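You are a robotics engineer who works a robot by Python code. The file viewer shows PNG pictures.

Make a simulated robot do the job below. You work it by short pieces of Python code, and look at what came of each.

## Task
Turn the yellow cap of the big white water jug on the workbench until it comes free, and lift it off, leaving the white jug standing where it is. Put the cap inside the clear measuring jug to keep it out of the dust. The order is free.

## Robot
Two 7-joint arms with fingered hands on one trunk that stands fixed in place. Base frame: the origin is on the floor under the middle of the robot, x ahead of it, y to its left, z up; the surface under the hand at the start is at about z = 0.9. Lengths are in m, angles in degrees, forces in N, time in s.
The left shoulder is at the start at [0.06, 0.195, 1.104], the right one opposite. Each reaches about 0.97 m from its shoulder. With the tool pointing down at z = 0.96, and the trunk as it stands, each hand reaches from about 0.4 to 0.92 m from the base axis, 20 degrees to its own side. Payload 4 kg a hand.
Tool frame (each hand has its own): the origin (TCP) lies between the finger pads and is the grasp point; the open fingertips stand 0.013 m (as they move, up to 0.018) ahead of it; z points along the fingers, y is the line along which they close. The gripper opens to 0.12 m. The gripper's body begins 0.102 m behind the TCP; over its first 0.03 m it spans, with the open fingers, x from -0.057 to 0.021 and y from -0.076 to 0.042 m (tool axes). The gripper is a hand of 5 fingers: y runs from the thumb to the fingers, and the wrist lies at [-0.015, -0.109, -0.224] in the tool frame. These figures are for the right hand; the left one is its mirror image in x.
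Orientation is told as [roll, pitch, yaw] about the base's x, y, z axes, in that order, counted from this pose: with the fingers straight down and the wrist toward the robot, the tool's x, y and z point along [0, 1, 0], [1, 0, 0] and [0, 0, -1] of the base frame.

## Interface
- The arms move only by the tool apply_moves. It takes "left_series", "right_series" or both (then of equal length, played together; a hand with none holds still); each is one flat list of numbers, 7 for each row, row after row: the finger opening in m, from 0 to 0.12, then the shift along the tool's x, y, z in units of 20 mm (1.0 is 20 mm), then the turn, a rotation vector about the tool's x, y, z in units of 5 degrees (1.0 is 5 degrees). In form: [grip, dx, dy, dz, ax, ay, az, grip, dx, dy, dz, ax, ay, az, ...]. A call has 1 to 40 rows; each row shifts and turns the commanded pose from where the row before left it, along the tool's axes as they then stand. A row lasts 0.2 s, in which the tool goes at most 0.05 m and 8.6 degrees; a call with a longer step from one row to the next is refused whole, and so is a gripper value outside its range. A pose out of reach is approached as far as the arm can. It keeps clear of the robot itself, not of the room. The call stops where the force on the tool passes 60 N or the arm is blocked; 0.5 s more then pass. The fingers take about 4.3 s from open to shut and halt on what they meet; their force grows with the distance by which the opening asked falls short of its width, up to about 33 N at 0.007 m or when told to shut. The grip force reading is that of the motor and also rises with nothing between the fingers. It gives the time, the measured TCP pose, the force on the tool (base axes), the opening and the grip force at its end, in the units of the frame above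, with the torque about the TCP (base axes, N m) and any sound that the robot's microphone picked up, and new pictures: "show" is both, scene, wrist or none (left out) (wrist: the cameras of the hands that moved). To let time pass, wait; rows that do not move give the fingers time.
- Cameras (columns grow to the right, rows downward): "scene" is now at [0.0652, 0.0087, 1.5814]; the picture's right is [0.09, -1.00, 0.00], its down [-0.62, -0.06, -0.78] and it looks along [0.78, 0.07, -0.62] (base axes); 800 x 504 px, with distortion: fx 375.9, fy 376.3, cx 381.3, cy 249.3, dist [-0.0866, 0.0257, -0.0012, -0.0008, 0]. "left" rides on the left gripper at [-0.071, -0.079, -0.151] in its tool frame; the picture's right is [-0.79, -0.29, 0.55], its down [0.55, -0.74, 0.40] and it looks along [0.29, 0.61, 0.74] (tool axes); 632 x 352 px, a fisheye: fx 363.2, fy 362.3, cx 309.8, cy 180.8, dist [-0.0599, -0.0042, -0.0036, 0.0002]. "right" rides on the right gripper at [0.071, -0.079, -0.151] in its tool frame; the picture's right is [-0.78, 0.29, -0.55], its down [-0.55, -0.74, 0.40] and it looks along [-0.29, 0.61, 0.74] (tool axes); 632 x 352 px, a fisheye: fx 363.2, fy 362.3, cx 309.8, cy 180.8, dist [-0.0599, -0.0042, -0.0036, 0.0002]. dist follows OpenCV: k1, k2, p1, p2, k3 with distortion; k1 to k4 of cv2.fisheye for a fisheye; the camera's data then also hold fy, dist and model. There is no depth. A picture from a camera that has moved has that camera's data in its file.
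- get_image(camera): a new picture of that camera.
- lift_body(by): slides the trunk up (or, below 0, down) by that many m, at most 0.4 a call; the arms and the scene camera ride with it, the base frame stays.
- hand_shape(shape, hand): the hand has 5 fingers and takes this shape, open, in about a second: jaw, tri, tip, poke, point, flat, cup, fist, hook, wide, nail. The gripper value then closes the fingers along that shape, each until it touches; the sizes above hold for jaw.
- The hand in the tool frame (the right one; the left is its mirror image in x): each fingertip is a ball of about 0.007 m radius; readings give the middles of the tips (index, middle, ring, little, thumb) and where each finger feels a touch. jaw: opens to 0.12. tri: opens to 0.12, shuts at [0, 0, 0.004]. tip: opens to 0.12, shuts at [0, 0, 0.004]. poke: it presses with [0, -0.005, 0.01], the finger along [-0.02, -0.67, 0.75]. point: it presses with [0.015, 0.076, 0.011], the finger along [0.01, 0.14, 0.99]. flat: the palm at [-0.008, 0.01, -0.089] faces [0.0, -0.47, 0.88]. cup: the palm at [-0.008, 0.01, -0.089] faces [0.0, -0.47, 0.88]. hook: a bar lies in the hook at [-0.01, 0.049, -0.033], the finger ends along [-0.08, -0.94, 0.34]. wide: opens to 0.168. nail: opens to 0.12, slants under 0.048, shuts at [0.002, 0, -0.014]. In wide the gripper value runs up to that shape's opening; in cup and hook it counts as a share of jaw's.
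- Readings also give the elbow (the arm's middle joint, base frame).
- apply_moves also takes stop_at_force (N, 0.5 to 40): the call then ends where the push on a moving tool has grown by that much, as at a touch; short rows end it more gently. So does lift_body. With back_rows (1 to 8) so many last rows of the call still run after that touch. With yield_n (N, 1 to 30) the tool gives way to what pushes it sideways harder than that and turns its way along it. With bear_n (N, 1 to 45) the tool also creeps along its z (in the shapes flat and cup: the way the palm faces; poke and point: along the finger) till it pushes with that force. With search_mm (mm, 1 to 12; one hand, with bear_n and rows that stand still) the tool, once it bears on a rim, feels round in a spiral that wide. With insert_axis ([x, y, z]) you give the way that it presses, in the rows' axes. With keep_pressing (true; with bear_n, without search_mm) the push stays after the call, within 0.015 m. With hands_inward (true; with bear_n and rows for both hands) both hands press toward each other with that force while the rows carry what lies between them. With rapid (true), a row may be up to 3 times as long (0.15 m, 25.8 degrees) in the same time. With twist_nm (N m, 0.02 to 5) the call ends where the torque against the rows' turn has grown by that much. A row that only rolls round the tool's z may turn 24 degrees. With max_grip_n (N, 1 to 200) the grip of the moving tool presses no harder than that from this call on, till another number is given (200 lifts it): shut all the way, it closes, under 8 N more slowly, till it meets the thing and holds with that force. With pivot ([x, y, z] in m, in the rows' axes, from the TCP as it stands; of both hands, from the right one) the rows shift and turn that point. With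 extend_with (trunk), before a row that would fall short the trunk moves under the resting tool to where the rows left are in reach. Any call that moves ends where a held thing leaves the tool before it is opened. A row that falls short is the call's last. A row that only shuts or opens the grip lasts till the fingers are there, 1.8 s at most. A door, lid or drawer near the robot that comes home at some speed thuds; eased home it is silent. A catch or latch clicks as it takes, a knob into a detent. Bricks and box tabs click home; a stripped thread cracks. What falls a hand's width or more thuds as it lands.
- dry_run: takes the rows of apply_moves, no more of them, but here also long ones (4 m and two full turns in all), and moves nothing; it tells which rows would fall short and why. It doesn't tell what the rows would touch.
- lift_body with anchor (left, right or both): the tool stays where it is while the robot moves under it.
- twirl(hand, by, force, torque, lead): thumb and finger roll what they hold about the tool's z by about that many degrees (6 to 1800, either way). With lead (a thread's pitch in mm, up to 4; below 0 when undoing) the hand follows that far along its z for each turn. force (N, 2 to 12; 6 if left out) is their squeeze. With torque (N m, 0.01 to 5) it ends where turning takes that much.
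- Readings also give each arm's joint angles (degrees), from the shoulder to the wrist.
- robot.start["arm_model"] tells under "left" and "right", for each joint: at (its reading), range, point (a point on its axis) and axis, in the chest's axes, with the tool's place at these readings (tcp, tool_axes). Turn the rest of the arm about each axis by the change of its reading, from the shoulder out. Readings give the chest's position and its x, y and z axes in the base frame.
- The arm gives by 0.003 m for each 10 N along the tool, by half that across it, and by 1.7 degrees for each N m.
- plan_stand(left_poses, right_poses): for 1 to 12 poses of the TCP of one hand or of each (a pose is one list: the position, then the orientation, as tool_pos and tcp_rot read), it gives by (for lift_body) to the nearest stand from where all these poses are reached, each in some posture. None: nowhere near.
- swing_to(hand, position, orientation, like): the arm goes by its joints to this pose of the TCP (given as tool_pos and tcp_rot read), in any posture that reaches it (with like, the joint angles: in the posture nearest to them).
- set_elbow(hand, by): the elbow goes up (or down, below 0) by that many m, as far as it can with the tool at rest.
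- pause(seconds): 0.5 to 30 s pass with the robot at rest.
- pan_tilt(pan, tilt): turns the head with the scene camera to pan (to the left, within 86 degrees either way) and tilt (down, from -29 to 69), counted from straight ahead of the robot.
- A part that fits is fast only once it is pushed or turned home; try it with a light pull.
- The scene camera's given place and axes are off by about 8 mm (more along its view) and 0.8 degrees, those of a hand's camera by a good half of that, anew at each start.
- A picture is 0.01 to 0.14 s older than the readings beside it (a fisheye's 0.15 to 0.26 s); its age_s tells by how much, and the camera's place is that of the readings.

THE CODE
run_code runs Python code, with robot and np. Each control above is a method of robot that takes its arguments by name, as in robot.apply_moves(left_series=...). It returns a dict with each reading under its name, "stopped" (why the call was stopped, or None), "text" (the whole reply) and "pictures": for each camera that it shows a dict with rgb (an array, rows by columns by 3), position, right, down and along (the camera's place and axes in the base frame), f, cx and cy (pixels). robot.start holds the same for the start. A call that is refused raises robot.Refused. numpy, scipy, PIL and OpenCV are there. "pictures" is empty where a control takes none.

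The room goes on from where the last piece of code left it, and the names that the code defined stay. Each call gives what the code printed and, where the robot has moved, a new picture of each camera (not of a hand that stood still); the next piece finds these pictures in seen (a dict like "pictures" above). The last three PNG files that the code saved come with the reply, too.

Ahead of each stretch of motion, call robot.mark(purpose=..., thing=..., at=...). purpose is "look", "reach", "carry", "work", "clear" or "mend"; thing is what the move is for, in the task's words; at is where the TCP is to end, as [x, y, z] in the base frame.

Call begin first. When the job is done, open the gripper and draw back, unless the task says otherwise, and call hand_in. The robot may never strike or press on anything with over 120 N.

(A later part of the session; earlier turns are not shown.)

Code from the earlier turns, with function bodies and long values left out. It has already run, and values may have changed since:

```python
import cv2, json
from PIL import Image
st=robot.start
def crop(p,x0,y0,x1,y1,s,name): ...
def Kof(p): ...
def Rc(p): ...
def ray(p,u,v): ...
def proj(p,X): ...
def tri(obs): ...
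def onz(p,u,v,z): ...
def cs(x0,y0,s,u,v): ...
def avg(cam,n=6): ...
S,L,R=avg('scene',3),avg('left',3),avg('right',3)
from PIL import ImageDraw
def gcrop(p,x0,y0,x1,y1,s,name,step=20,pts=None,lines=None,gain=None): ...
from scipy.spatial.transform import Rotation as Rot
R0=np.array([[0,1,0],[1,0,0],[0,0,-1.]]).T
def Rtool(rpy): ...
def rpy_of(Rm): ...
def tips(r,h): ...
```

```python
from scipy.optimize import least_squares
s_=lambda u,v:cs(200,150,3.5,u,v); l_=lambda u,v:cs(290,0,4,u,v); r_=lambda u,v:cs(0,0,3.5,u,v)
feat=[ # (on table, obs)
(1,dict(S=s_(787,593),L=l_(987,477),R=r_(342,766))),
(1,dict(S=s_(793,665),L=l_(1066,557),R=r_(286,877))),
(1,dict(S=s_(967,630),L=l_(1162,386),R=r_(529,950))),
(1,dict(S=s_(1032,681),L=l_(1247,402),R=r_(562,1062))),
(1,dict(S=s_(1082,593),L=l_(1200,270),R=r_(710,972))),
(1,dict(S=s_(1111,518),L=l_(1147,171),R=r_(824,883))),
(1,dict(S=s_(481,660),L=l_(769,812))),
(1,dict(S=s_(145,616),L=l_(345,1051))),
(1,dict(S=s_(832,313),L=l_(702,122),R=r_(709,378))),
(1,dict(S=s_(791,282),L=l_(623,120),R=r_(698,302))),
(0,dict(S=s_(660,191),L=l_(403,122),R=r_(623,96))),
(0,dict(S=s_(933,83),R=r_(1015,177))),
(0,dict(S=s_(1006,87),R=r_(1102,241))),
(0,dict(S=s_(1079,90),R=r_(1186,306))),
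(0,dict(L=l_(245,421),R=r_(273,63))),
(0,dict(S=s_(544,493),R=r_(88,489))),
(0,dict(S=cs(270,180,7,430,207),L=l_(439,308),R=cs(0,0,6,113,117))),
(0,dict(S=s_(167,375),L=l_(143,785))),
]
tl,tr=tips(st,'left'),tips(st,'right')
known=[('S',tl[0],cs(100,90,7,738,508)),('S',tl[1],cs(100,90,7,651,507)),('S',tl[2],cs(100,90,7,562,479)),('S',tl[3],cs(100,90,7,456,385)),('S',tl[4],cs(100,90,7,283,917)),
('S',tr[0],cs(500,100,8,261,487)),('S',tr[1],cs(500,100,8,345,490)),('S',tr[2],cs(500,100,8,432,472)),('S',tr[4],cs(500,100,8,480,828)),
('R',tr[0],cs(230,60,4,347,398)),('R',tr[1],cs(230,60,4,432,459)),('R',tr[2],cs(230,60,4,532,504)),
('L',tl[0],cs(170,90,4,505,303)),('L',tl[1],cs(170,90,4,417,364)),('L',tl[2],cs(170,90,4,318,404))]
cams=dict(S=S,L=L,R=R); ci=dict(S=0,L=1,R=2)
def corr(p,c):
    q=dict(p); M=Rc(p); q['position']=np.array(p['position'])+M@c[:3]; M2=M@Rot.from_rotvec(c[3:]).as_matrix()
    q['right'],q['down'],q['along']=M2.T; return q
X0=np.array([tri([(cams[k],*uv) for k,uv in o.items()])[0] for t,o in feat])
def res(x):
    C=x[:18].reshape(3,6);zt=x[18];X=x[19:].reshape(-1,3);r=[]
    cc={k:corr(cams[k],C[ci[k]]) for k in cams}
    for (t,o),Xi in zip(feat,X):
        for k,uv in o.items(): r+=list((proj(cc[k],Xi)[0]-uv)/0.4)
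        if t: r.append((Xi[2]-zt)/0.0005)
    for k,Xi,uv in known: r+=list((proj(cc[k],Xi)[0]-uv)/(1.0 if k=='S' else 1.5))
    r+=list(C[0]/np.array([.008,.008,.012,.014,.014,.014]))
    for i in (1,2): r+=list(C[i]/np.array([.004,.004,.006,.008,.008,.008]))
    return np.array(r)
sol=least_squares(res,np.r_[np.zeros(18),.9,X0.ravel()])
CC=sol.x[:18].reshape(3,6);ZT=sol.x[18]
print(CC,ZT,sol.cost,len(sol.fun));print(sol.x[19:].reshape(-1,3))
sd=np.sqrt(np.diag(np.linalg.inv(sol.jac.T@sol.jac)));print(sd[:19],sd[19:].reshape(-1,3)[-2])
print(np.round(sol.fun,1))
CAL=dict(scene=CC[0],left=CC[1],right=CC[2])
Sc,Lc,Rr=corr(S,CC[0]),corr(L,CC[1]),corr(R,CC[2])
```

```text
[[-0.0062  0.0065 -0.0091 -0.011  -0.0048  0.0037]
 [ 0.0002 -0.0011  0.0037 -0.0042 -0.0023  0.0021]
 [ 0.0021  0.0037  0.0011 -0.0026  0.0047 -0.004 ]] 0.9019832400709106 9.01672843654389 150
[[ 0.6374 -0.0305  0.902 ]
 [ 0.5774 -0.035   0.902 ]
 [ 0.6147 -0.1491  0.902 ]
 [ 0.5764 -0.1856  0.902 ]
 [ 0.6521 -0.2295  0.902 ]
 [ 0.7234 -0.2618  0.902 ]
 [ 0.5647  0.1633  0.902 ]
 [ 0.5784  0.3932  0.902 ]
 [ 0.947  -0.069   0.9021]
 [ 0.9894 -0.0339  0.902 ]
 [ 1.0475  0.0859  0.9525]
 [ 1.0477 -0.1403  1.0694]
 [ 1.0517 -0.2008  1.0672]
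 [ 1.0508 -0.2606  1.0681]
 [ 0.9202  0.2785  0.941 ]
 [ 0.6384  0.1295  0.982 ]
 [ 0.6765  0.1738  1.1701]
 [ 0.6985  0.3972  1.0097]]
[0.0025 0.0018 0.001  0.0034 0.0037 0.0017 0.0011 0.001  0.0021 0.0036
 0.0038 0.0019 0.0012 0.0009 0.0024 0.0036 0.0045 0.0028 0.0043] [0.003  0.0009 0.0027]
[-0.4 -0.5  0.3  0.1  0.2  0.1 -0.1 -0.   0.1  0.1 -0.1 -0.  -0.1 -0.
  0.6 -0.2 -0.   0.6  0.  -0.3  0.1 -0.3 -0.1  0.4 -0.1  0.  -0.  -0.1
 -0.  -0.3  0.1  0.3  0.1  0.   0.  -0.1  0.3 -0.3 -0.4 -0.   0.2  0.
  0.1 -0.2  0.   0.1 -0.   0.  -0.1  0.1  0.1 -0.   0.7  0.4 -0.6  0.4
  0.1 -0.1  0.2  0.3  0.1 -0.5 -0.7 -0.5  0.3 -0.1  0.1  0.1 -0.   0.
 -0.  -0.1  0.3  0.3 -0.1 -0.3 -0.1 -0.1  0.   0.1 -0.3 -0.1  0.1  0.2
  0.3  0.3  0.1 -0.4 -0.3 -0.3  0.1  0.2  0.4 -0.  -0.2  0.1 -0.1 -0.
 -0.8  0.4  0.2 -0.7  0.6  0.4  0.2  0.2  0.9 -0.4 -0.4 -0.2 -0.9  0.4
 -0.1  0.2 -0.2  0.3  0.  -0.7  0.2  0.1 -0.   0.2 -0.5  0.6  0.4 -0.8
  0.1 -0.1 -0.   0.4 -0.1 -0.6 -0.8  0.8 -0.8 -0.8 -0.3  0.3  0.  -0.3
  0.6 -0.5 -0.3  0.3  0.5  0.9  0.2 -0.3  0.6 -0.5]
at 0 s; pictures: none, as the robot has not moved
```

```python
def circ(c,r,n=40):
    a=np.linspace(0,2*np.pi,n+1);return np.c_[c[0]+r*np.cos(a),c[1]+r*np.sin(a),np.full(n+1,c[2])]
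def ymask(p,box):
    a=p['rgb'].astype(float);x0,y0,x1,y1=box
    a=cv2.resize(a[y0:y1,x0:x1],None,fx=6,fy=6,interpolation=cv2.INTER_CUBIC)
    m=((a[...,0]+a[...,1])/2-a[...,2])
    m=(m>0.55*np.percentile(m,99)).astype(np.uint8)
    c=max(cv2.findContours(m,cv2.RETR_EXTERNAL,cv2.CHAIN_APPROX_NONE)[0],key=cv2.contourArea)[:,0][::6]
    return np.array([cs(x0,y0,6,*q) for q in c])
def fitcap(views,x0):
    def r(x):
        out=[]
        for p,c in views:
            pts=np.r_[proj(p,circ(x[:3],x[3],60)),proj(p,circ([x[0],x[1],x[2]-x[4]],x[3],60))]
            h=cv2.convexHull(pts.astype(np.float32))
            out+=[cv2.pointPolygonTest(h,(float(u),float(v)),True) for u,v in c]
        return np.array(out)
    s=least_squares(r,x0,diff_step=1e-3,x_scale=.001,loss='soft_l1',f_scale=.5);return s.x,np.std(s.fun)
V=[(Sc,ymask(S,(310,195,355,232))),(Lc,ymask(L,(375,55,430,110))),(Rr,ymask(R,(0,0,45,55)))]
capfit,e=fitcap(V,[.6765,.1738,1.170,.022,.025]);print(capfit,e)
# label line on the jug face
for nm,o in dict(linestart=[(Sc,*s_(439,511)),(Lc,*l_(662,703))],lineend=[(Sc,*s_(617,397)),(Rr,*r_(235,400))],notch=[(Sc,*s_(563,399)),(Rr,*r_(121,388))],D=[(Sc,*s_(473,560)),(Lc,*l_(705,722))],
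  hg=[(Sc,263,102),(Lc,219,26)],hgtop=[(Sc,226,82),(Lc,170,43)]).items(): print(nm,tri(o))
for z in (1.0,1.01,1.02): print(z,[onz(Sc,*s_(*q),z)[:2] for q in [(439,511),(480,492),(540,453),(590,421)]])
print('base',[onz(Sc,*s_(*q),.905)[:2] for q in [(367,557),(400,588),(430,614),(455,622),(480,613),(550,565),(610,525),(621,505)]])
print('baseL',[onz(Lc,*l_(*q),.905)[:2] for q in [(530,795),(580,805),(680,808),(715,790),(735,720),(750,570)]])
print('baseR',[onz(Rr,*r_(*q),.905)[:2] for q in [(0,588),(100,570),(200,545),(240,515)]])
print('mj base S',[onz(Sc,*cs(420,220,7,*q),.902)[:2] for q in [(267,520),(300,580),(400,622),(480,608),(530,560)]])
print('mj base L',[onz(Lc,*l_(*q),.902)[:2] for q in [(970,260),(1000,295),(1050,311),(1100,297)]])
print('mj base R',[onz(Rr,*cs(120,120,5,*q),.902)[:2] for q in [(205,480),(230,570),(290,625),(380,632),(470,490),(420,395),(330,360)]])
```

```text
[0.6762 0.1741 1.1718 0.0225 0.0209] 0.38883907171357757
linestart (array([0.5853, 0.1834, 1.0148]), [0.0005, 0.0005])
lineend (array([0.7034, 0.0886, 1.0094]), [0.0, 0.0])
notch (array([0.658 , 0.1173, 1.0456]), [0.0004, 0.0004])
D (array([0.5923, 0.169 , 0.9645]), [0.0011, 0.0011])
hg (array([0.8052, 0.3269, 1.3405]), [0.0001, 0.0001])
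hgtop (array([0.7659, 0.3778, 1.3895]), [0.0014, 0.0014])
1.0 [array([0.5996, 0.1875]), array([0.6179, 0.1654]), array([0.6558, 0.1334]), array([0.6887, 0.1051])]
1.01 [array([0.5902, 0.1846]), array([0.6082, 0.1628]), array([0.6455, 0.1314]), array([0.6778, 0.1035])]
1.02 [array([0.5809, 0.1816]), array([0.5985, 0.1602]), array([0.6351, 0.1293]), array([0.6669, 0.1019])]
base [array([0.6413, 0.2565]), array([0.6161, 0.2275]), array([0.5961, 0.2028]), array([0.591 , 0.1851]), array([0.5999, 0.1701]), array([0.6454, 0.1301]), array([0.6859, 0.0933]), array([0.7059, 0.0875])]
baseL [array([0.6402, 0.2558]), array([0.6209, 0.2375]), array([0.5906, 0.1977]), array([0.5881, 0.1792]), array([0.6118, 0.1527]), array([0.6732, 0.1024])]
baseR [array([0.5927, 0.1748]), array([0.636 , 0.1323]), array([0.6803, 0.0954]), array([0.7062, 0.0882])]
mj base S [array([ 0.7256, -0.1139]), array([ 0.6971, -0.1236]), array([ 0.68  , -0.1568]), array([ 0.6886, -0.1854]), array([ 0.713 , -0.2061])]
mj base L [array([ 0.7472, -0.1196]), array([ 0.7178, -0.116 ]), array([ 0.691 , -0.1317]), array([ 0.6787, -0.1631])]
mj base R [array([ 0.7061, -0.1185]), array([ 0.6839, -0.1411]), array([ 0.679 , -0.1675]), array([ 0.6942, -0.1954]), array([ 0.7582, -0.2002]), array([ 0.779 , -0.1681]), array([ 0.7706, -0.1341])]
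at 0 s; pictures: none, as the robot has not moved
```

```python
def totool(r,h,X): return (np.array(X)-np.array(r[h+'_tool_pos']))@Rtool(r[h+'_tcp_rot'])
for nm,a,b in [('DIP',(720,408),(440,240)),('PIP',(665,255),(320,150))]:
    X,e=tri([(Sc,*cs(100,90,7,*a)),(Lc,*cs(170,90,4,*b))]);print(nm,totool(st,'left',X),e)
def onplane(p,u,v,n,c):
    o,d=ray(p,u,v);n=np.array(n);return o+d*((np.array(c)-o)@n)/(d@n)
for nm,a in [('thIP',(262,730)),('thMCP',(232,445)),('thbase',(225,20))]:
    print(nm,totool(st,'left',onplane(Sc,*cs(100,90,7,*a),[0,1,0],st['left_tool_pos'])))
# mirror stereo: left and right hand in the scene picture
def camtool(p,r,h,mirror=False):
    q=dict(p);Rt=Rtool(r[h+'_tcp_rot']);m=np.array([-1 if mirror else 1,1,1])
    q['position']=totool(r,h,p['position'])*m
    for k in('right','down','along'): q[k]=(np.array(p[k])@Rt)*m
    return q
cl,cr=camtool(Sc,st,'left',True),camtool(Sc,st,'right')
for nm,a,b in [('thIP',(262,730),(500,668)),('thMCP',(232,445),(523,422)),('DIP',(720,408),(280,393)),('PIP',(665,255),(312,262))]:
    print(nm,tri([(cl,*cs(100,90,7,*a)),(cr,*cs(500,100,8,*b))]))
# rim
rimS=[cs(420,220,7,*q) for q in [(288,200),(310,145),(380,110),(480,106),(340,285),(445,325),(540,325)]]
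rimR=[cs(120,120,5,*q) for q in [(330,185),(400,152),(475,150),(540,170),(585,205),(270,320),(285,400),(348,484),(455,540)]]
rimL=[l_(*q) for q in [(1045,133),(980,120),(935,90),(1100,115),(1118,60)]]
def rr(x): return [np.linalg.norm(onz(p,*q,x[2])[:2]-x[:2])-x[3] for p,Q in((Sc,rimS),(Rr,rimR),(Lc,rimL)) for q in Q]
s=least_squares(rr,[.728,-.163,1.05,.06]);print('rim',s.x,s.fun.round(3));RIM=s.x
print('gauge base',[onz(Sc,*s_(*q),z) for q,z in [((265,558),.902),((62,545),.902)]], tri([(Sc,*s_(256,426)),(Lc,*l_(283,750))]))
print('scriber',[onplane(Sc,*cs(100,90,7,795,325),[0,1,0],[0,y,0]) for y in (.38,.39,.40)])
CAP=capfit[:3].copy()
def rrect(c,ang,a,b,r,z):
    pts=[]
    for k,(sx,sy) in enumerate([(1,1),(-1,1),(-1,-1),(1,-1)]):
        for t in np.linspace(0,90,8)+90*k: pts.append([sx*(a-r)+r*np.cos(np.radians(t)),sy*(b-r)+r*np.sin(np.radians(t))])
    pts=np.array(pts+pts[:1]);A=np.radians(ang);M=np.array([[np.cos(A),-np.sin(A)],[np.sin(A),np.cos(A)]])
    return np.c_[pts@M.T+c[:2],np.full(len(pts),z)]
ls=[rrect(CAP,-41,.085,.058,.02,z) for z in(.908,1.013,1.09)]+[circ(RIM[:3],RIM[3]),circ([.728,-.163,.902],.049),circ(CAP,.0225)]
gcrop(Sc,270,180,540,340,5,'a.png',lines=ls);gcrop(Lc,350,0,632,220,4,'b.png',lines=ls);gcrop(Rr,0,0,300,280,4,'c.png',lines=ls)
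```

```text
DIP [-0.0092  0.0648 -0.0161] [0.0003, 0.0003]
PIP [-0.0121  0.0582 -0.0467] [0.0001, 0.0001]
thIP [-0.0001 -0.0546 -0.0217]
thMCP [-0.0001 -0.0378 -0.0571]
thbase [-0.     -0.0077 -0.1055]
thIP (array([ 0.    , -0.0546, -0.0216]), [0.0, 0.0])
thMCP (array([ 0.0028, -0.0409, -0.0587]), [0.0, 0.0])
DIP (array([ 0.0054,  0.0712, -0.0133]), [0.0, 0.0])
PIP (array([ 0.0076,  0.0653, -0.0434]), [0.0006, 0.0006])
rim [ 0.7256 -0.16    1.0483  0.0576] [-0.    -0.001 -0.001  0.001  0.002  0.001 -0.001  0.     0.     0.001
  0.002  0.     0.     0.001  0.     0.     0.    -0.002 -0.003  0.
 -0.002]
gauge base [array([0.6363, 0.3282, 0.902 ]), array([0.6339, 0.4764, 0.902 ])] (array([0.6997, 0.3416, 0.967 ]), [0.0005, 0.0005])
scriber [array([0.6742, 0.38  , 1.3205]), array([0.6911, 0.39  , 1.3133]), array([0.7081, 0.4   , 1.3062])]
at 0 s; pictures: a.png, b.png, c.png
```

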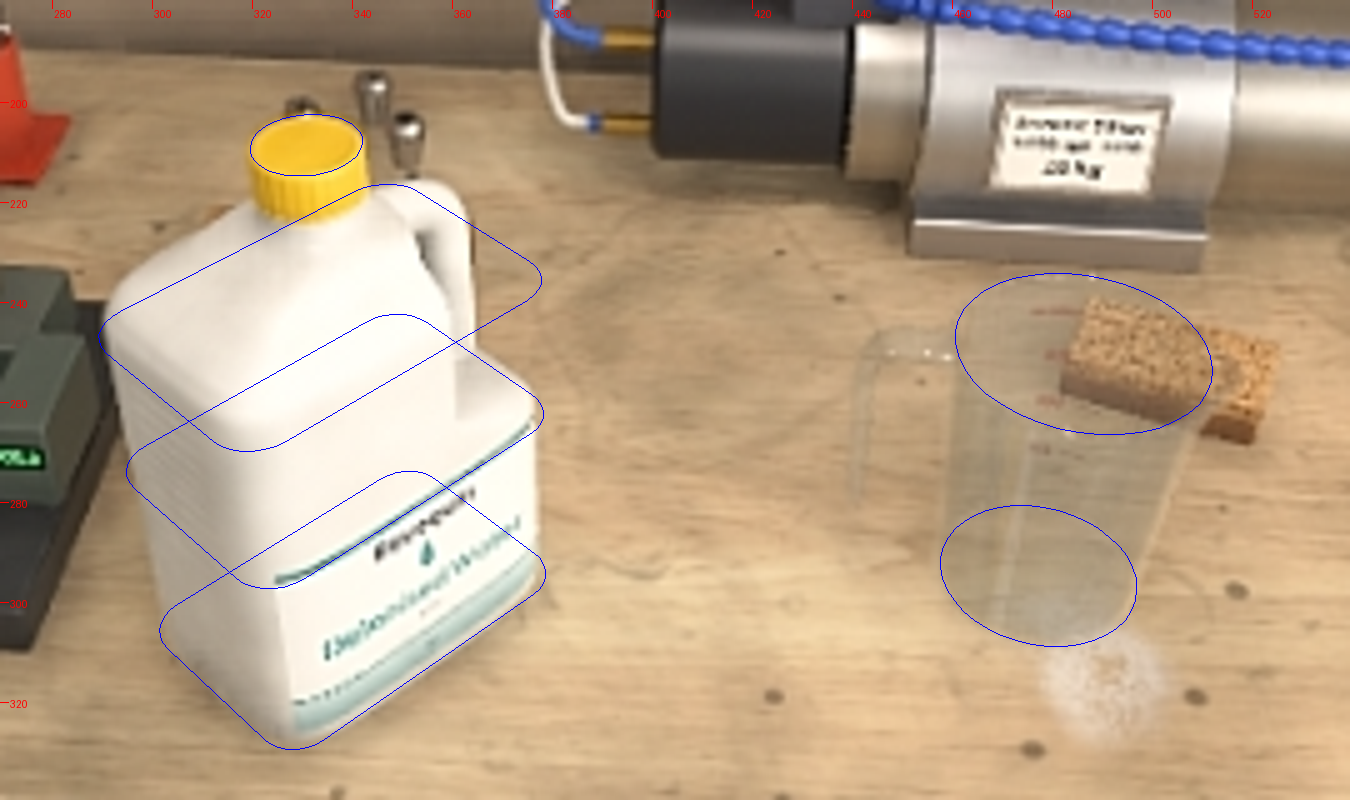

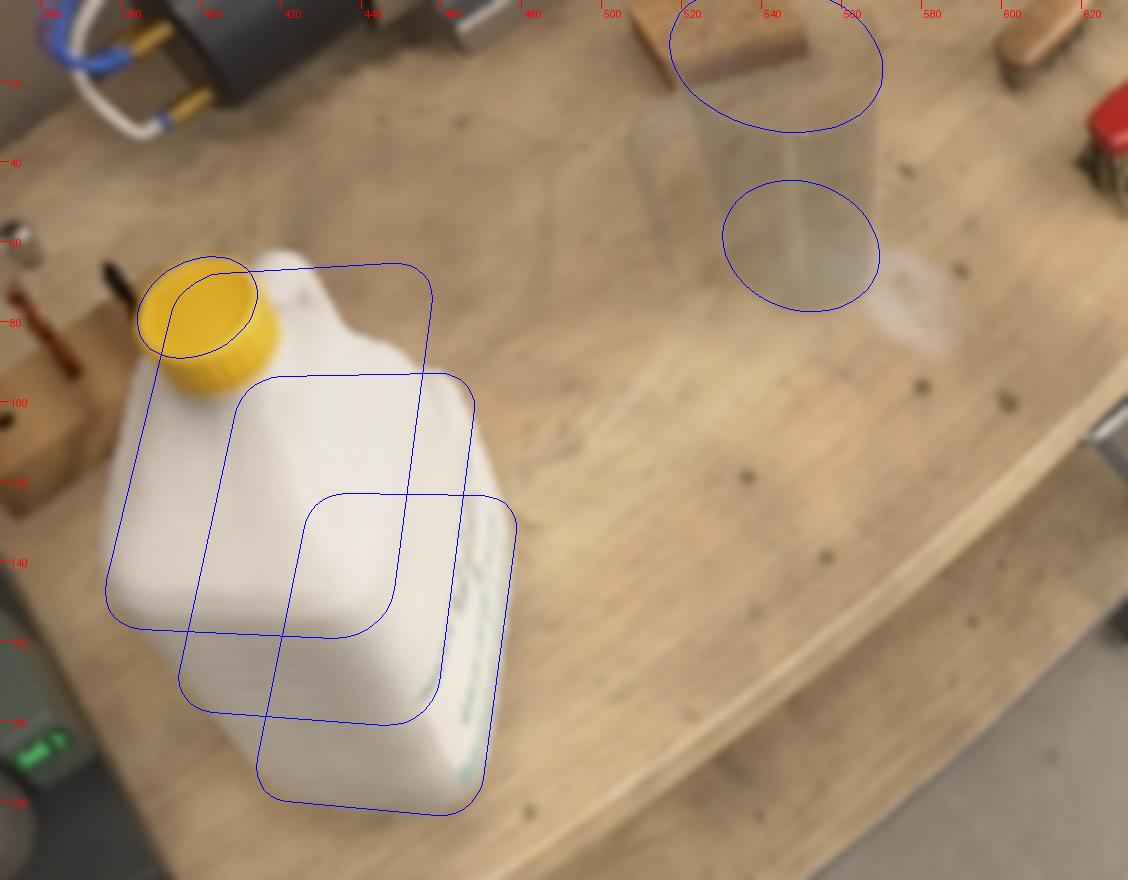

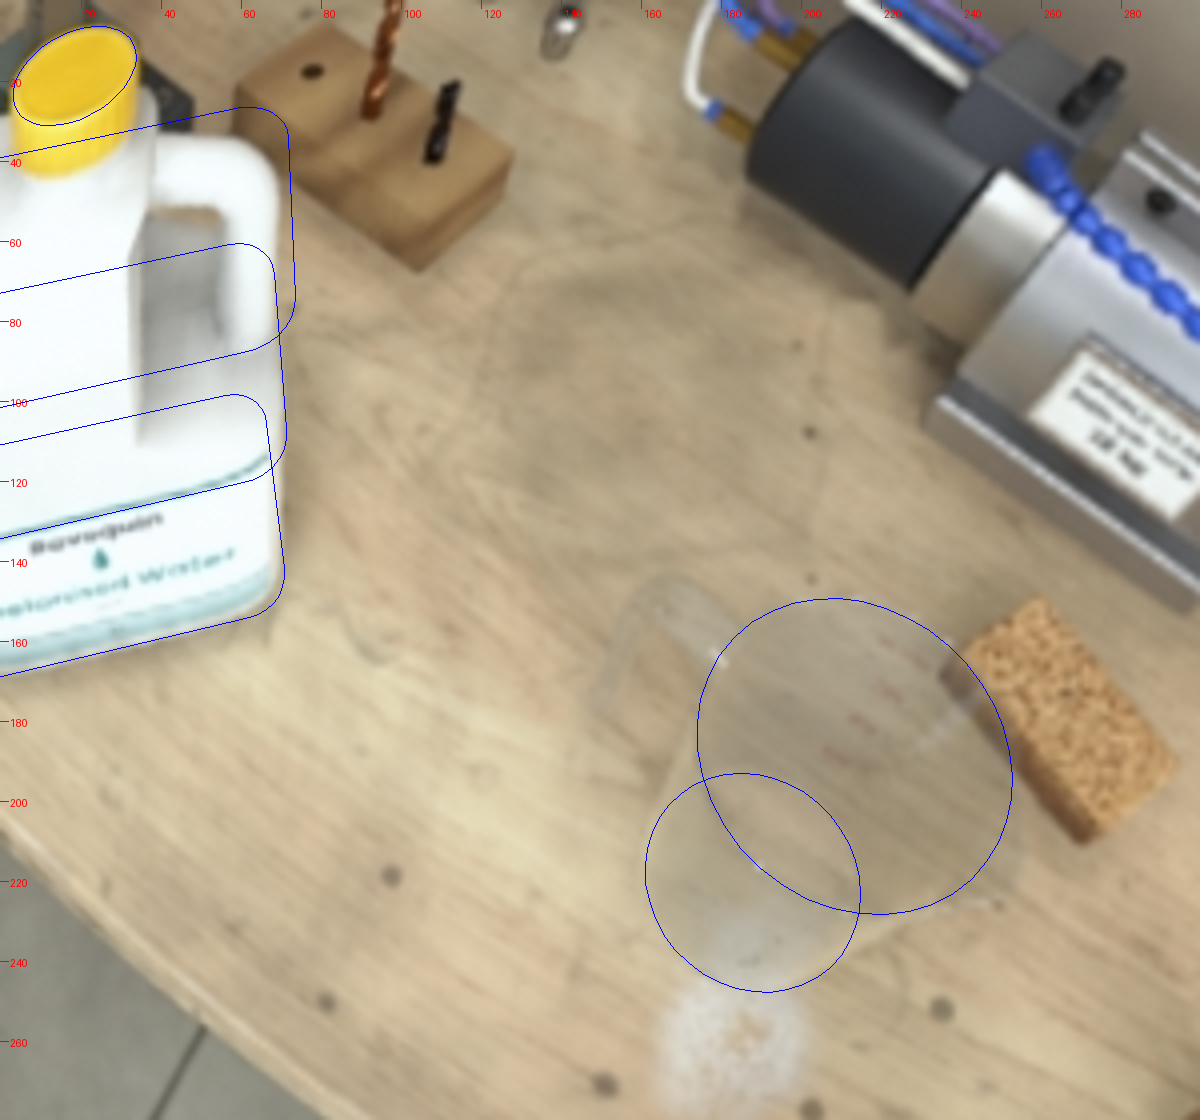

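```python
from scipy.spatial.transform import Slerp
AM=st['arm_model'];CH=np.array(st['chest position'])
def fk(h,q,ch=None):
    ch=CH if ch is None else np.array(ch)
    m=AM[h];Rm=np.eye(3);t=np.zeros(3);P=[]
    for i in range(7):
        a=np.array(m['axis'][i]);p=np.array(m['point'][i]);P.append(Rm@p+t+ch)
        Ri=Rot.from_rotvec(a*np.radians(q[i]-m['at'][i])).as_matrix()
        t=t+Rm@(p-Ri@p);Rm=Rm@Ri
    return Rm@np.array(m['tcp'])+t+ch,Rm@np.array(m['tool_axes']).T,np.array(P)
def ik(h,p,Rm,q0,ch=None):
    rg=np.array(AM[h]['range']);q0=np.clip(q0,rg[:,0]+.01,rg[:,1]-.01)
    def r(q):
        a,b,_=fk(h,q,ch);return np.r_[(a-p)*1000,Rot.from_matrix(b@Rm.T).as_rotvec()*300,(q-q0)*.03]
    s=least_squares(r,q0,bounds=(rg[:,0],rg[:,1]));return s.x,np.linalg.norm(s.fun[:6])
def pose(r,h): return np.array(r[h+'_tool_pos']),Rtool(r[h+'_tcp_rot'])
def rows_of(p0,R0_,path):
    out=[];p,Rm=p0,R0_
    for g,p1,R1 in path:
        out+=[float(g)]+list(Rm.T@(p1-p)/.02)+list(np.degrees(Rot.from_matrix(Rm.T@R1).as_rotvec())/5);p,Rm=p1,R1
    return [float(x) for x in out]
def side(head,pitch):
    a,b=np.radians([head,pitch]);z=np.array([np.cos(a)*np.cos(b),np.sin(a)*np.cos(b),-np.sin(b)]);y=np.array([-np.sin(a),np.cos(a),0]);return np.c_[np.cross(y,z),y,z]
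def lin(p0,Ra,p1,Rb,n,g0,g1=None,ease=True):
    g1=g0 if g1 is None else g1
    sl=Slerp([0,1],Rot.from_matrix([Ra,Rb]));t=np.arange(1,n+1)/n
    s=(t*t*(3-2*t)) if ease else t
    return [(g0+(g1-g0)*ti,p0+(p1-p0)*si,sl(min(si,1)).as_matrix()) for si,ti in zip(s,t)]
uL=np.array([np.cos(np.radians(-41)),np.sin(np.radians(-41)),0]);vL=np.array([-uL[1],uL[0],0])
pL0,RL0=pose(st,'left');pR0,RR0=pose(st,'right')
for pitch in (0,20,35):
    Rg=side(-33,pitch);pg=np.r_[CAP[:2],1.055]-uL*.05;pp=pg-uL*.08
    path=lin(pL0,RL0,pp,Rg,20,.12)+lin(pp,Rg,pg,Rg,5,.12)
    q=np.array(st['left_joint angles'])
    for i,(g,p,Rm) in enumerate(path):
        q,e=ik('left',p,Rm,q)
        if i in(9,19,24): print(pitch,i,q.round(),round(e,1),fk('left',q)[2][[3,5]].round(2).tolist())
    print(robot.dry_run(left_series=rows_of(pL0,RL0,path))['text'])
pc=np.r_[CAP[:2],1.165]
path=lin(pR0,RR0,pc,Rtool([0,0,-45]),8,.12)+[(.12,pc,Rtool([0,0,y])) for y in range(-35,126,10)]
print(robot.dry_run(right_series=rows_of(pR0,RR0,path))['text'])
q=np.array(st['right_joint angles'])
for i,(g,p,Rm) in enumerate(path):
    q,e=ik('right',p,Rm,q)
    if i>6: print(i+1,rpy_of(Rm).round(),q.round(),round(e,1))
```

```text
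0 9 [  1. -26.  -0. 131.   6.  12.  21.] 0.0 [[-0.06, 0.31, 1.42], [0.29, 0.35, 1.34]]
0 19 [ -98.  -46. -102.  145.   -6.  -65.   27.] 0.0 [[0.13, 0.51, 1.24], [0.33, 0.29, 1.04]]
0 24 [-114.  -53. -107.  136.   -1.  -68.   20.] 0.0 [[0.21, 0.5, 1.21], [0.39, 0.24, 1.04]]
every row is in reach
left fingertips at the last pose, as now bent (base frame): [[0.677, 0.262, 1.062], [0.677, 0.262, 1.045], [0.674, 0.265, 1.028], [0.659, 0.276, 1.013], [0.602, 0.151, 1.056]]
20 9 [ 15. -25.  15. 129.  -8.  19.  36.] 0.0 [[-0.05, 0.27, 1.43], [0.3, 0.33, 1.37]]
20 19 [ 26.   9.  23. 142.  11. -49.  48.] 0.0 [[0.15, 0.34, 1.42], [0.34, 0.29, 1.12]]
20 24 [ 19.  18.  25. 131.  23. -49.  37.] 0.0 [[0.2, 0.33, 1.4], [0.4, 0.23, 1.12]]
every row is in reach
left fingertips at the last pose, as now bent (base frame): [[0.679, 0.261, 1.059], [0.674, 0.264, 1.043], [0.666, 0.271, 1.029], [0.648, 0.283, 1.021], [0.602, 0.151, 1.055]]
35 9 [ 20. -24.  23. 127. -18.  24.  45.] 0.0 [[-0.04, 0.26, 1.44], [0.32, 0.31, 1.39]]
35 19 [111. -23. 106. 139.  10. -29.  63.] 0.0 [[0.14, 0.19, 1.45], [0.36, 0.27, 1.17]]
35 24 [117. -35. 117. 128.  16. -25.  68.] 0.0 [[0.19, 0.12, 1.43], [0.42, 0.22, 1.17]]
every row is in reach
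left fingertips at the last pose, as now bent (base frame): [[0.68, 0.26, 1.058], [0.672, 0.266, 1.044], [0.66, 0.274, 1.033], [0.641, 0.287, 1.031], [0.602, 0.151, 1.055]]
right hand would fall short: row 7, 8, 9, 21, 22, 23, 24, 25 (row 7: the arm is stretched; short by 0.006 m and 1.0 degrees; no clear posture reaches the last pose from here; with extend_with the robot looks for a place from which the rows are in reach)
right fingertips at the last pose, as now bent (base frame): [[0.632, 0.225, 1.161], [0.646, 0.235, 1.161], [0.659, 0.246, 1.166], [0.671, 0.255, 1.184], [0.714, 0.119, 1.164]]
8 [  0.   0. -45.] [-40.  76.  41.  22. -90. 103.  89.] 14.7
9 [  0.   0. -35.] [-39.  76.  42.  22. -90.  99.  80.] 1.7
10 [  0.   0. -25.] [-31.  67.  45.  44. -88.  94.  82.] 0.0
11 [  0.   0. -15.] [-26.  63.  48.  53. -88.  88.  77.] 0.0
12 [ 0.  0. -5.] [-22.  61.  50.  59. -87.  82.  71.] 0.0
13 [0. 0. 5.] [-18.  59.  53.  63. -86.  77.  63.] 0.0
14 [ 0.  0. 15.] [-15.  59.  56.  65. -84.  73.  54.] 0.0
15 [ 0.  0. 25.] [-12.  59.  60.  65. -82.  70.  43.] 0.0
16 [ 0.  0. 35.] [-10.  60.  64.  64. -79.  68.  31.] 0.0
17 [ 0.  0. 45.] [ -9.  62.  68.  61. -76.  69.  18.] 0.0
18 [ 0.  0. 55.] [ -9.  65.  72.  56. -72.  71.   5.] 0.0
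19 [ 0.  0. 65.] [-11.  68.  76.  49. -69.  75.  -9.] 0.0
20 [ 0.  0. 75.] [-16.  71.  80.  37. -68.  81. -24.] 0.0
21 [ 0.  0. 85.] [-22.  77. 103.  22. -88.  92. -39.] 6.8
22 [ 0.  0. 95.] [-22.  78. 109.  22. -90.  96. -47.] 20.2
23 [  0.   0. 105.] [-22.  79. 113.  22. -90. 100. -55.] 34.1
24 [  0.   0. 115.] [-22.  79. 115.  22. -90. 104. -63.] 48.4
25 [  0.   0. 125.] [-22.  80. 117.  22. -90. 108. -71.] 62.5
at 0 s; pictures: scene
```

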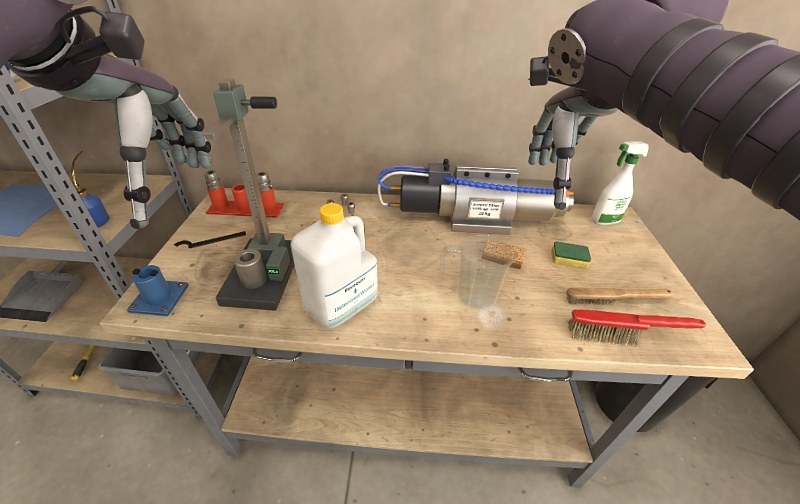

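```python
def show(r,hs=('left','right')):
    print('t',r['clock'],'stopped',r['stopped'])
    for k,v in r.items():
        if k in('text','pictures','clock','stopped','chest axes','head pan, tilt','arm_model'): continue
        if k.startswith('left') and 'left' not in hs or k.startswith('right') and 'right' not in hs: continue
        print(' ',k,v)
RgL=side(-36,20);pgL=np.r_[CAP[:2],1.058]-uL*.064;ppL=pgL-uL*.06
pathL=lin(pL0,RL0,ppL,RgL,22,.168)
RcR=Rtool([0,0,-20]);ppR=np.r_[CAP[:2],1.215]
pathR=lin(pR0,RR0,ppR,RcR,22,.12,.075)
# keep the right hand high till it is near the cap
pathR=[(g,p+np.array([0,0,.03*np.sin(np.pi*np.linalg.norm(p-pR0)/np.linalg.norm(ppR-pR0))]),Rm) for g,p,Rm in pathR]
rl,rr_=rows_of(pL0,RL0,pathL),rows_of(pR0,RR0,pathR)
print(np.linalg.norm(np.reshape(rl,(-1,7))[:,4:],axis=1).max()*5)
robot.mark(purpose='reach',thing='big white water jug and its yellow cap',at=[float(x) for x in pgL])
r=robot.hand_shape(shape='wide',hand='left');r=robot.hand_shape(shape='tri',hand='right')
d=robot.dry_run(left_series=rl,right_series=rr_)['text'];print(d)
if 'fall short' not in d:
    r=robot.apply_moves(left_series=rl,right_series=rr_)
print(r['text'])
```

```text
5.8655268906863265
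every row is in reach
left fingertips at the last pose, as now bent (base frame): [[0.627, 0.336, 1.068], [0.622, 0.339, 1.052], [0.614, 0.346, 1.038], [0.594, 0.359, 1.028], [0.516, 0.192, 1.064]]
right fingertips at the last pose, as now bent (base frame): [[0.741, 0.158, 1.211], [0.735, 0.142, 1.211], [0.657, 0.155, 1.275], [0.651, 0.142, 1.283], [0.612, 0.197, 1.215]]
clock: 7.6
left_tool_pos: [0.5804, 0.2565, 1.0586]
left_tcp_rot: [-69.8, -0.1, 54.0]
left_force: [1.2, -0.9, -1.0]
left_torque: [0.0, -0.01, -0.04]
left_finger_gap: 0.1675
left_gripper_force: 0.0
left_shape: wide
left_fingertips: [[-0.0064, 0.0906, -0.0121], [0.0109, 0.091, -0.0125], [0.0277, 0.0921, -0.0167], [0.0463, 0.0902, -0.0367], [0.0003, -0.0901, -0.0159]]
left_joint angles: [16.1, 7.6, 12.1, 142.5, 6.0, -46.2, 52.0]
left_elbow: [0.1431, 0.3238, 1.4175]
right_tool_pos: [0.676, 0.1724, 1.2158]
right_tcp_rot: [0.1, 0.1, -19.8]
right_force: [0.4, 0.3, -0.2]
right_torque: [0.02, -0.02, -0.03]
right_finger_gap: 0.0752
right_gripper_force: 0.2
right_shape: tri
right_fingertips: [[0.0089, 0.0441, 0.005], [-0.0096, 0.0443, 0.0045], [-0.0248, -0.01, -0.0636], [-0.0366, -0.0106, -0.0726], [0.0, -0.0451, 0.0041]]
right_joint angles: [-39.4, 70.8, 43.8, 22.1, -88.0, 94.7, 64.7]
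right_elbow: [0.3099, -0.0031, 1.2715]
left joints allow a turn about the tool's z of: [290.0, -30.0]
right joints allow a turn about the tool's z of: [0.0, -80.0]
trunk travel left (down, up): [-0.526, 0.064]
chest position: [0.0027, 0.0007, 1.103]
chest axes: [[1.0, 0.0, -0.0019], [0.0, 1.0, -0.0014], [0.0019, 0.0014, 1.0]]
head pan, tilt: [5.1, 38.4]
at 8 s; pictures: scene, right, left
```

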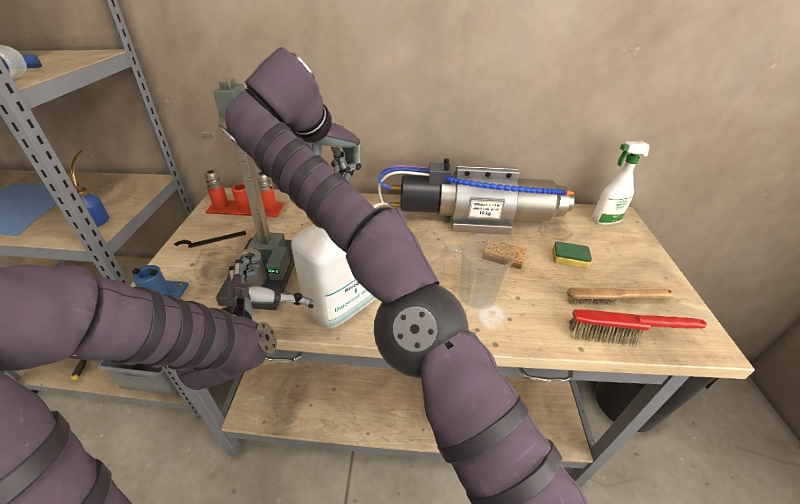

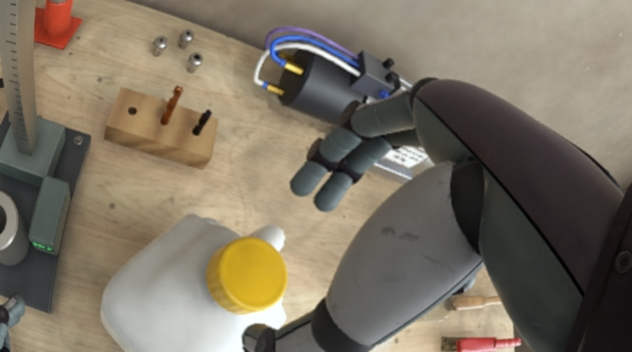

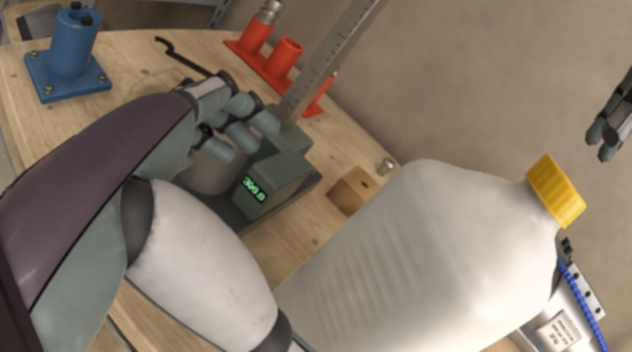

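```python
r1=r
def C(k,src=None): return corr((src or seen)[k],CAL[k])
L1,R1,S1=C('left'),C('right'),C('scene')
def ymask(p,box):
    x0,y0,x1,y1=box
    a=cv2.resize(p['rgb'][y0:y1,x0:x1].astype(float),None,fx=6,fy=6,interpolation=cv2.INTER_CUBIC)
    m=((a[...,0]+a[...,1])/2-a[...,2])
    m=(m>0.55*np.percentile(m,97)).astype(np.uint8)
    c=max(cv2.findContours(m,cv2.RETR_EXTERNAL,cv2.CHAIN_APPROX_NONE)[0],key=cv2.contourArea)[:,0][::12]
    return np.array([cs(x0,y0,6,*q) for q in c])
V1=[(L1,ymask(L1,(515,145,600,240))),(R1,ymask(R1,(195,225,300,325)))]
c1,e=fitcap(V1,capfit);print(c1,e)
c2,e=fitcap(V1+V,capfit);print(c2,e)
ls=[rrect(c1,-41,.083,.0565,.02,z) for z in(.908,1.013,1.06,1.095)]+[circ(c1[:3],c1[3]),circ([c1[0],c1[1],c1[2]-c1[4]],c1[3])]
gcrop(L1,240,60,632,352,3.5,'a.png',lines=ls,pts=np.r_[tips(r,'left'),tips(r,'right')]);gcrop(R1,0,130,360,352,3.5,'b.png',lines=ls,pts=np.r_[tips(r,'left'),tips(r,'right')])
gcrop(S1,200,180,400,350,5,'c.png',lines=ls,pts=tips(r,'left'))
```

```text
[0.6744 0.1745 1.171  0.0219 0.0206] 1.6650445886759517
[0.6755 0.174  1.1713 0.0221 0.0208] 1.210116297990865
at 8 s; pictures: a.png, b.png, c.png
```

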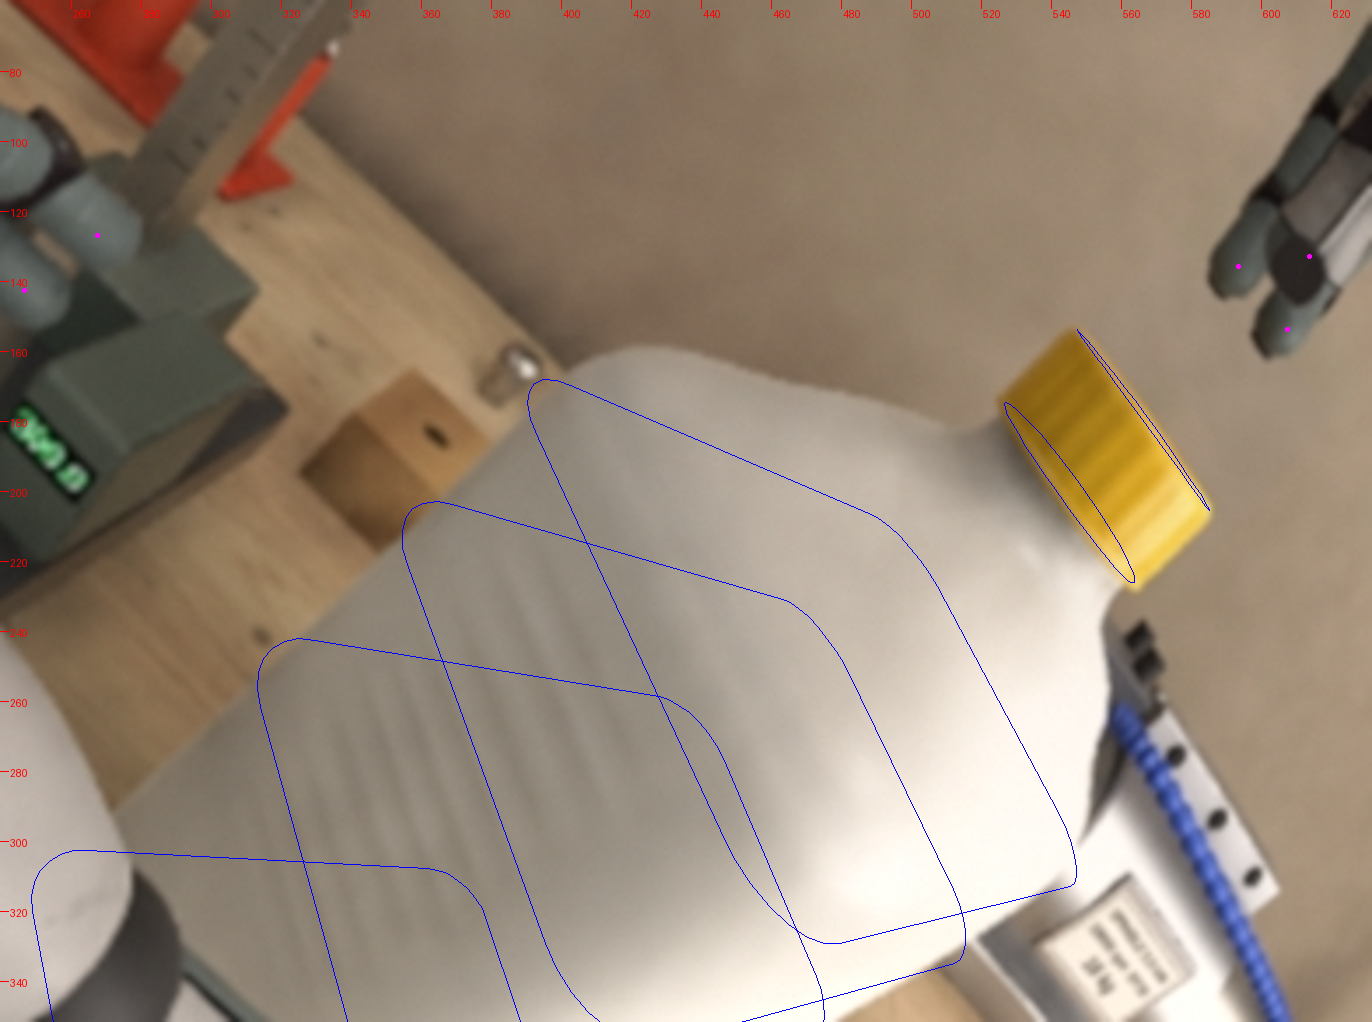

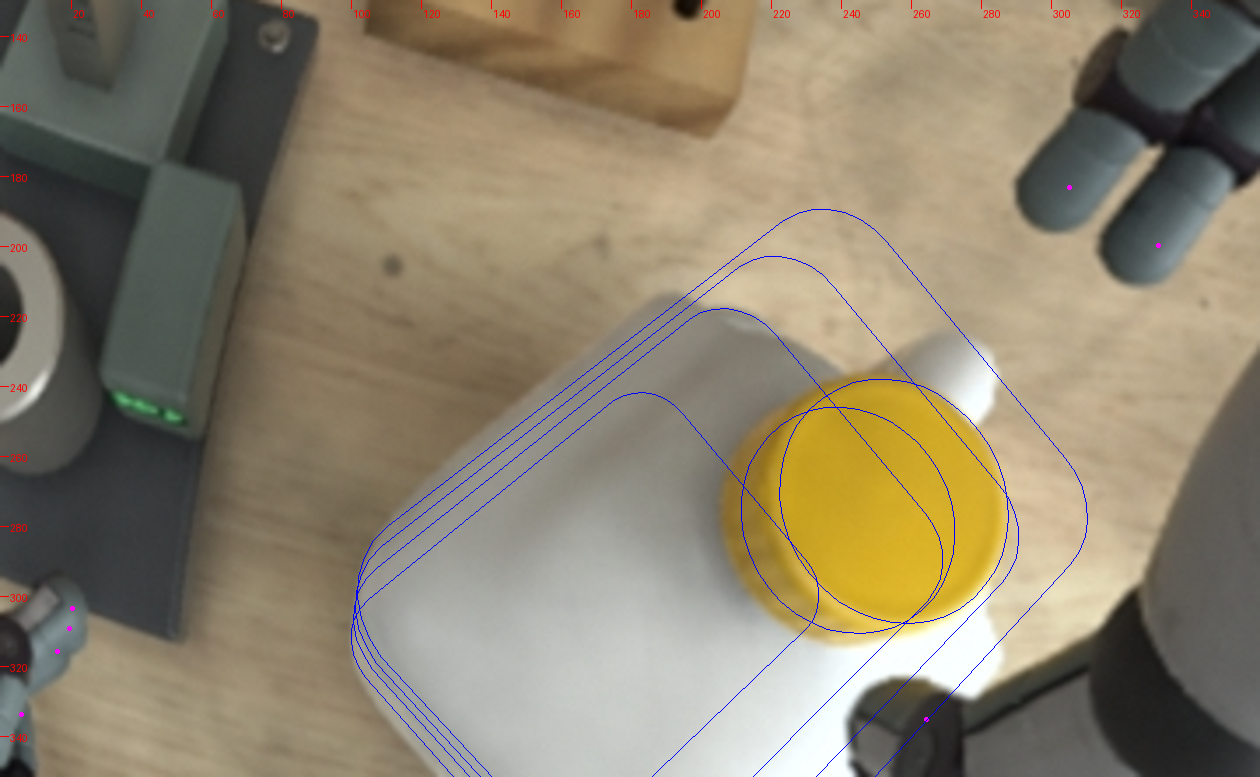

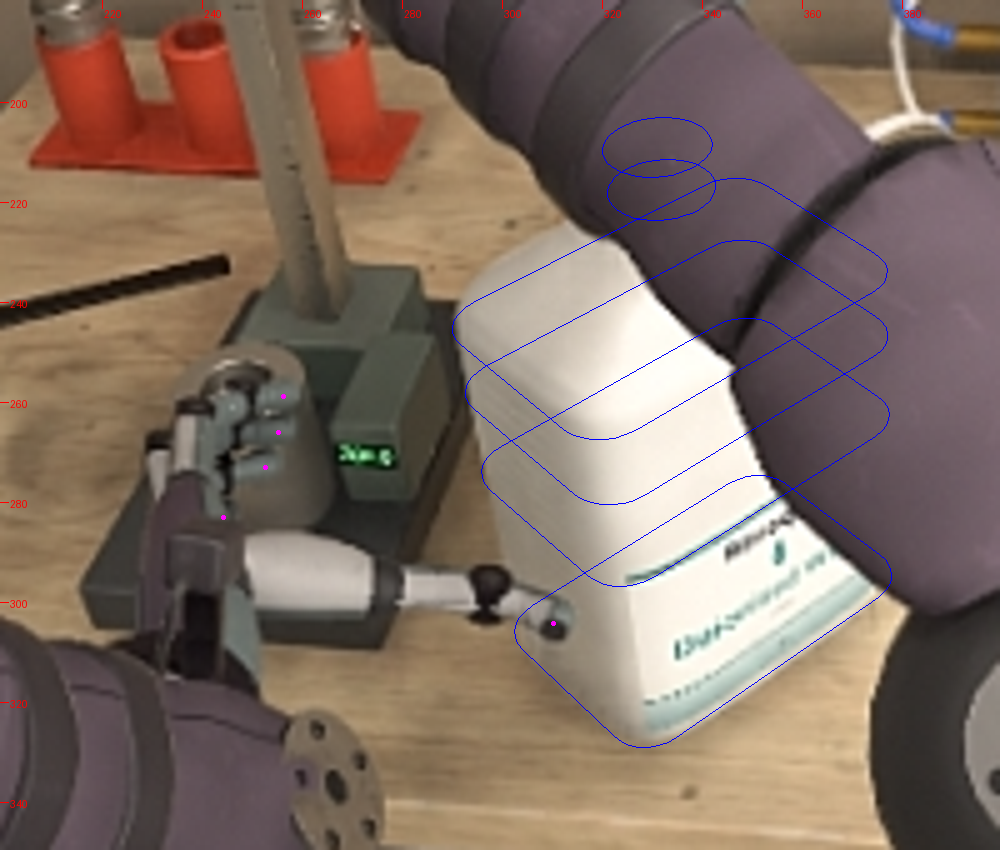

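```python
def fitcap(views,x0):
    def r(x):
        x=x/1000;out=[]
        for p,c in views:
            pts=np.r_[proj(p,circ(x[:3],x[3],60)),proj(p,circ([x[0],x[1],x[2]-x[4]],x[3],60))]
            h=cv2.convexHull(pts.astype(np.float32))
            out+=[cv2.pointPolygonTest(h,(float(u),float(v)),True) for u,v in c]
        return np.array(out)
    J=lambda x:np.array([(r(x+.2*e)-r(x-.2*e))/.4 for e in np.eye(5)]).T
    s=least_squares(r,np.array(x0)*1000,jac=J,loss='soft_l1',f_scale=1);return s.x/1000,np.std(s.fun)
c3,e=fitcap([V1[0],(R1,V1[1][1]+np.array([3,-1]))]+V,capfit);print(c3,e)
assert np.linalg.norm(c3[:3]-c2[:3])<.003
CAP=c3[:3].copy()
cmd=dict(left=(ppL,RgL),right=(ppR,RcR))
def go(left=None,right=None,**kw):
    a={}
    if left: a['left_series']=rows_of(*cmd['left'],left)
    if right: a['right_series']=rows_of(*cmd['right'],right)
    r=robot.apply_moves(**a,**kw)
    for h,pa in(('left',left),('right',right)):
        if pa: cmd[h]=(pa[-1][1],pa[-1][2]) if not r['stopped'] else pose(r,h)
    return r
pgL=np.r_[CAP[:2],1.058]-uL*.064
pcR=np.r_[CAP[:2],1.1655]
robot.mark(purpose='reach',thing='big white water jug and its yellow cap',at=[float(x) for x in pgL])
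r=go(left=lin(*cmd['left'],pgL,RgL,8,.168,.138),right=lin(*cmd['right'],pcR,RcR,8,.075,.060))
print(r['text']);print(pgL,pcR)
```

```text
[0.6756 0.1734 1.1715 0.0222 0.0209] 1.3650553087432633
clock: 10.6
left_tool_pos: [0.6273, 0.2156, 1.0586]
left_tcp_rot: [-69.8, -0.1, 54.0]
left_force: [0.3, 1.0, 0.1]
left_torque: [-0.02, 0.03, -0.01]
left_finger_gap: 0.1374
left_gripper_force: 0.2
left_shape: wide
left_fingertips: [[-0.0056, 0.076, -0.0002], [0.0108, 0.0756, -0.0009], [0.0268, 0.0766, -0.0049], [0.0437, 0.0777, -0.0222], [-0.0004, -0.0762, -0.0036]]
left_joint angles: [10.8, 14.4, 14.1, 134.5, 16.0, -46.1, 44.7]
left_elbow: [0.1835, 0.3218, 1.4102]
right_tool_pos: [0.673, 0.1741, 1.1677]
right_tcp_rot: [0.1, 0.1, -19.8]
right_force: [-0.4, 0.1, -0.6]
right_torque: [0.07, 0.01, -0.01]
right_finger_gap: 0.061
right_gripper_force: 0.0
right_shape: tri
right_fingertips: [[0.0085, 0.0375, 0.0051], [-0.008, 0.0374, 0.0045], [-0.0248, -0.0105, -0.0659], [-0.0366, -0.0106, -0.0726], [-0.0001, -0.0375, 0.0041]]
right_joint angles: [-29.0, 62.2, 42.1, 51.1, -83.5, 89.1, 80.6]
right_elbow: [0.3332, -0.0758, 1.2991]
left joints allow a turn about the tool's z of: [320.0, -30.0]
right joints allow a turn about the tool's z of: [10.0, -100.0]
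trunk travel left (down, up): [-0.526, 0.064]
chest position: [0.0031, 0.0016, 1.1045]
chest axes: [[1.0, 0.0, -0.002], [0.0, 1.0, -0.0011], [0.002, 0.0011, 1.0]]
head pan, tilt: [5.1, 38.4]
[0.6273 0.2154 1.058 ] [0.6756 0.1734 1.1655]
at 11 s; pictures: scene, right, left
```

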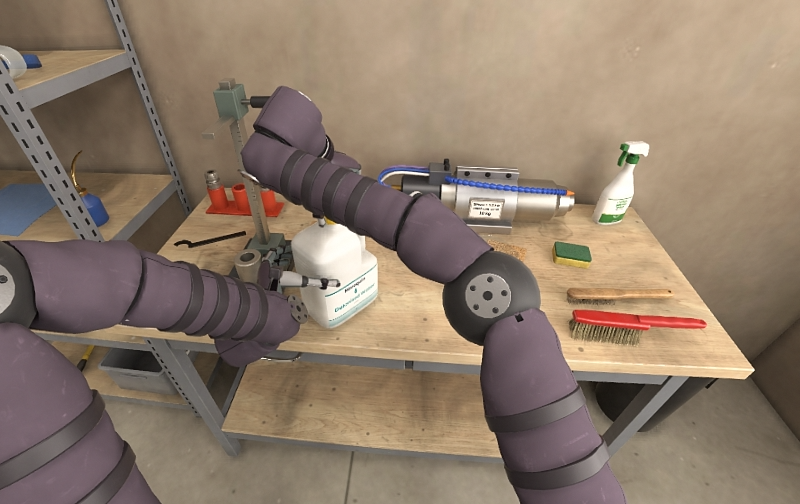

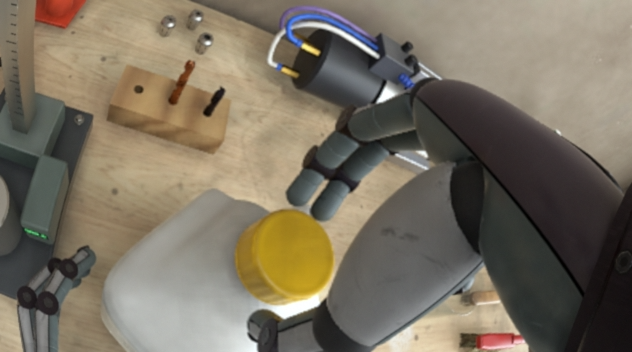

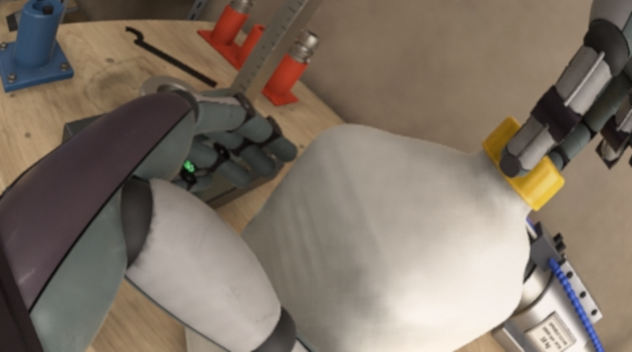

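```python
r2=r
L2,R2,S2=C('left'),C('right'),C('scene')
ls=[rrect(CAP,-41,.083,.0565,.02,z) for z in(1.06,1.095)]+[circ(CAP,c3[3]),circ(CAP-[0,0,c3[4]],c3[3])]
gcrop(L2,200,20,632,352,3,'a.png',lines=ls,pts=np.r_[tips(r,'left'),tips(r,'right')]);gcrop(R2,0,130,400,352,3.5,'b.png',lines=ls,pts=np.r_[tips(r,'left'),tips(r,'right')])
print([( (t-CAP)@uL,(t-CAP)@vL,t[2]) for t in tips(r,'left')])
```

```text
[(np.float64(-0.06901186898786876), np.float64(0.0760652027161072), np.float64(1.0640572574132026)), (np.float64(-0.07527509792477459), np.float64(0.07514225585005628), np.float64(1.0489070055220178)), (np.float64(-0.08460776243733548), np.float64(0.07535345973504473), np.float64(1.0352740760490484)), (np.float64(-0.106692617808174), np.float64(0.07454280714881524), np.float64(1.0253891377268545)), (np.float64(-0.06071480096033835), np.float64(-0.07598355130891997), np.float64(1.0600854742389458))]
at 11 s; pictures: a.png, b.png
```

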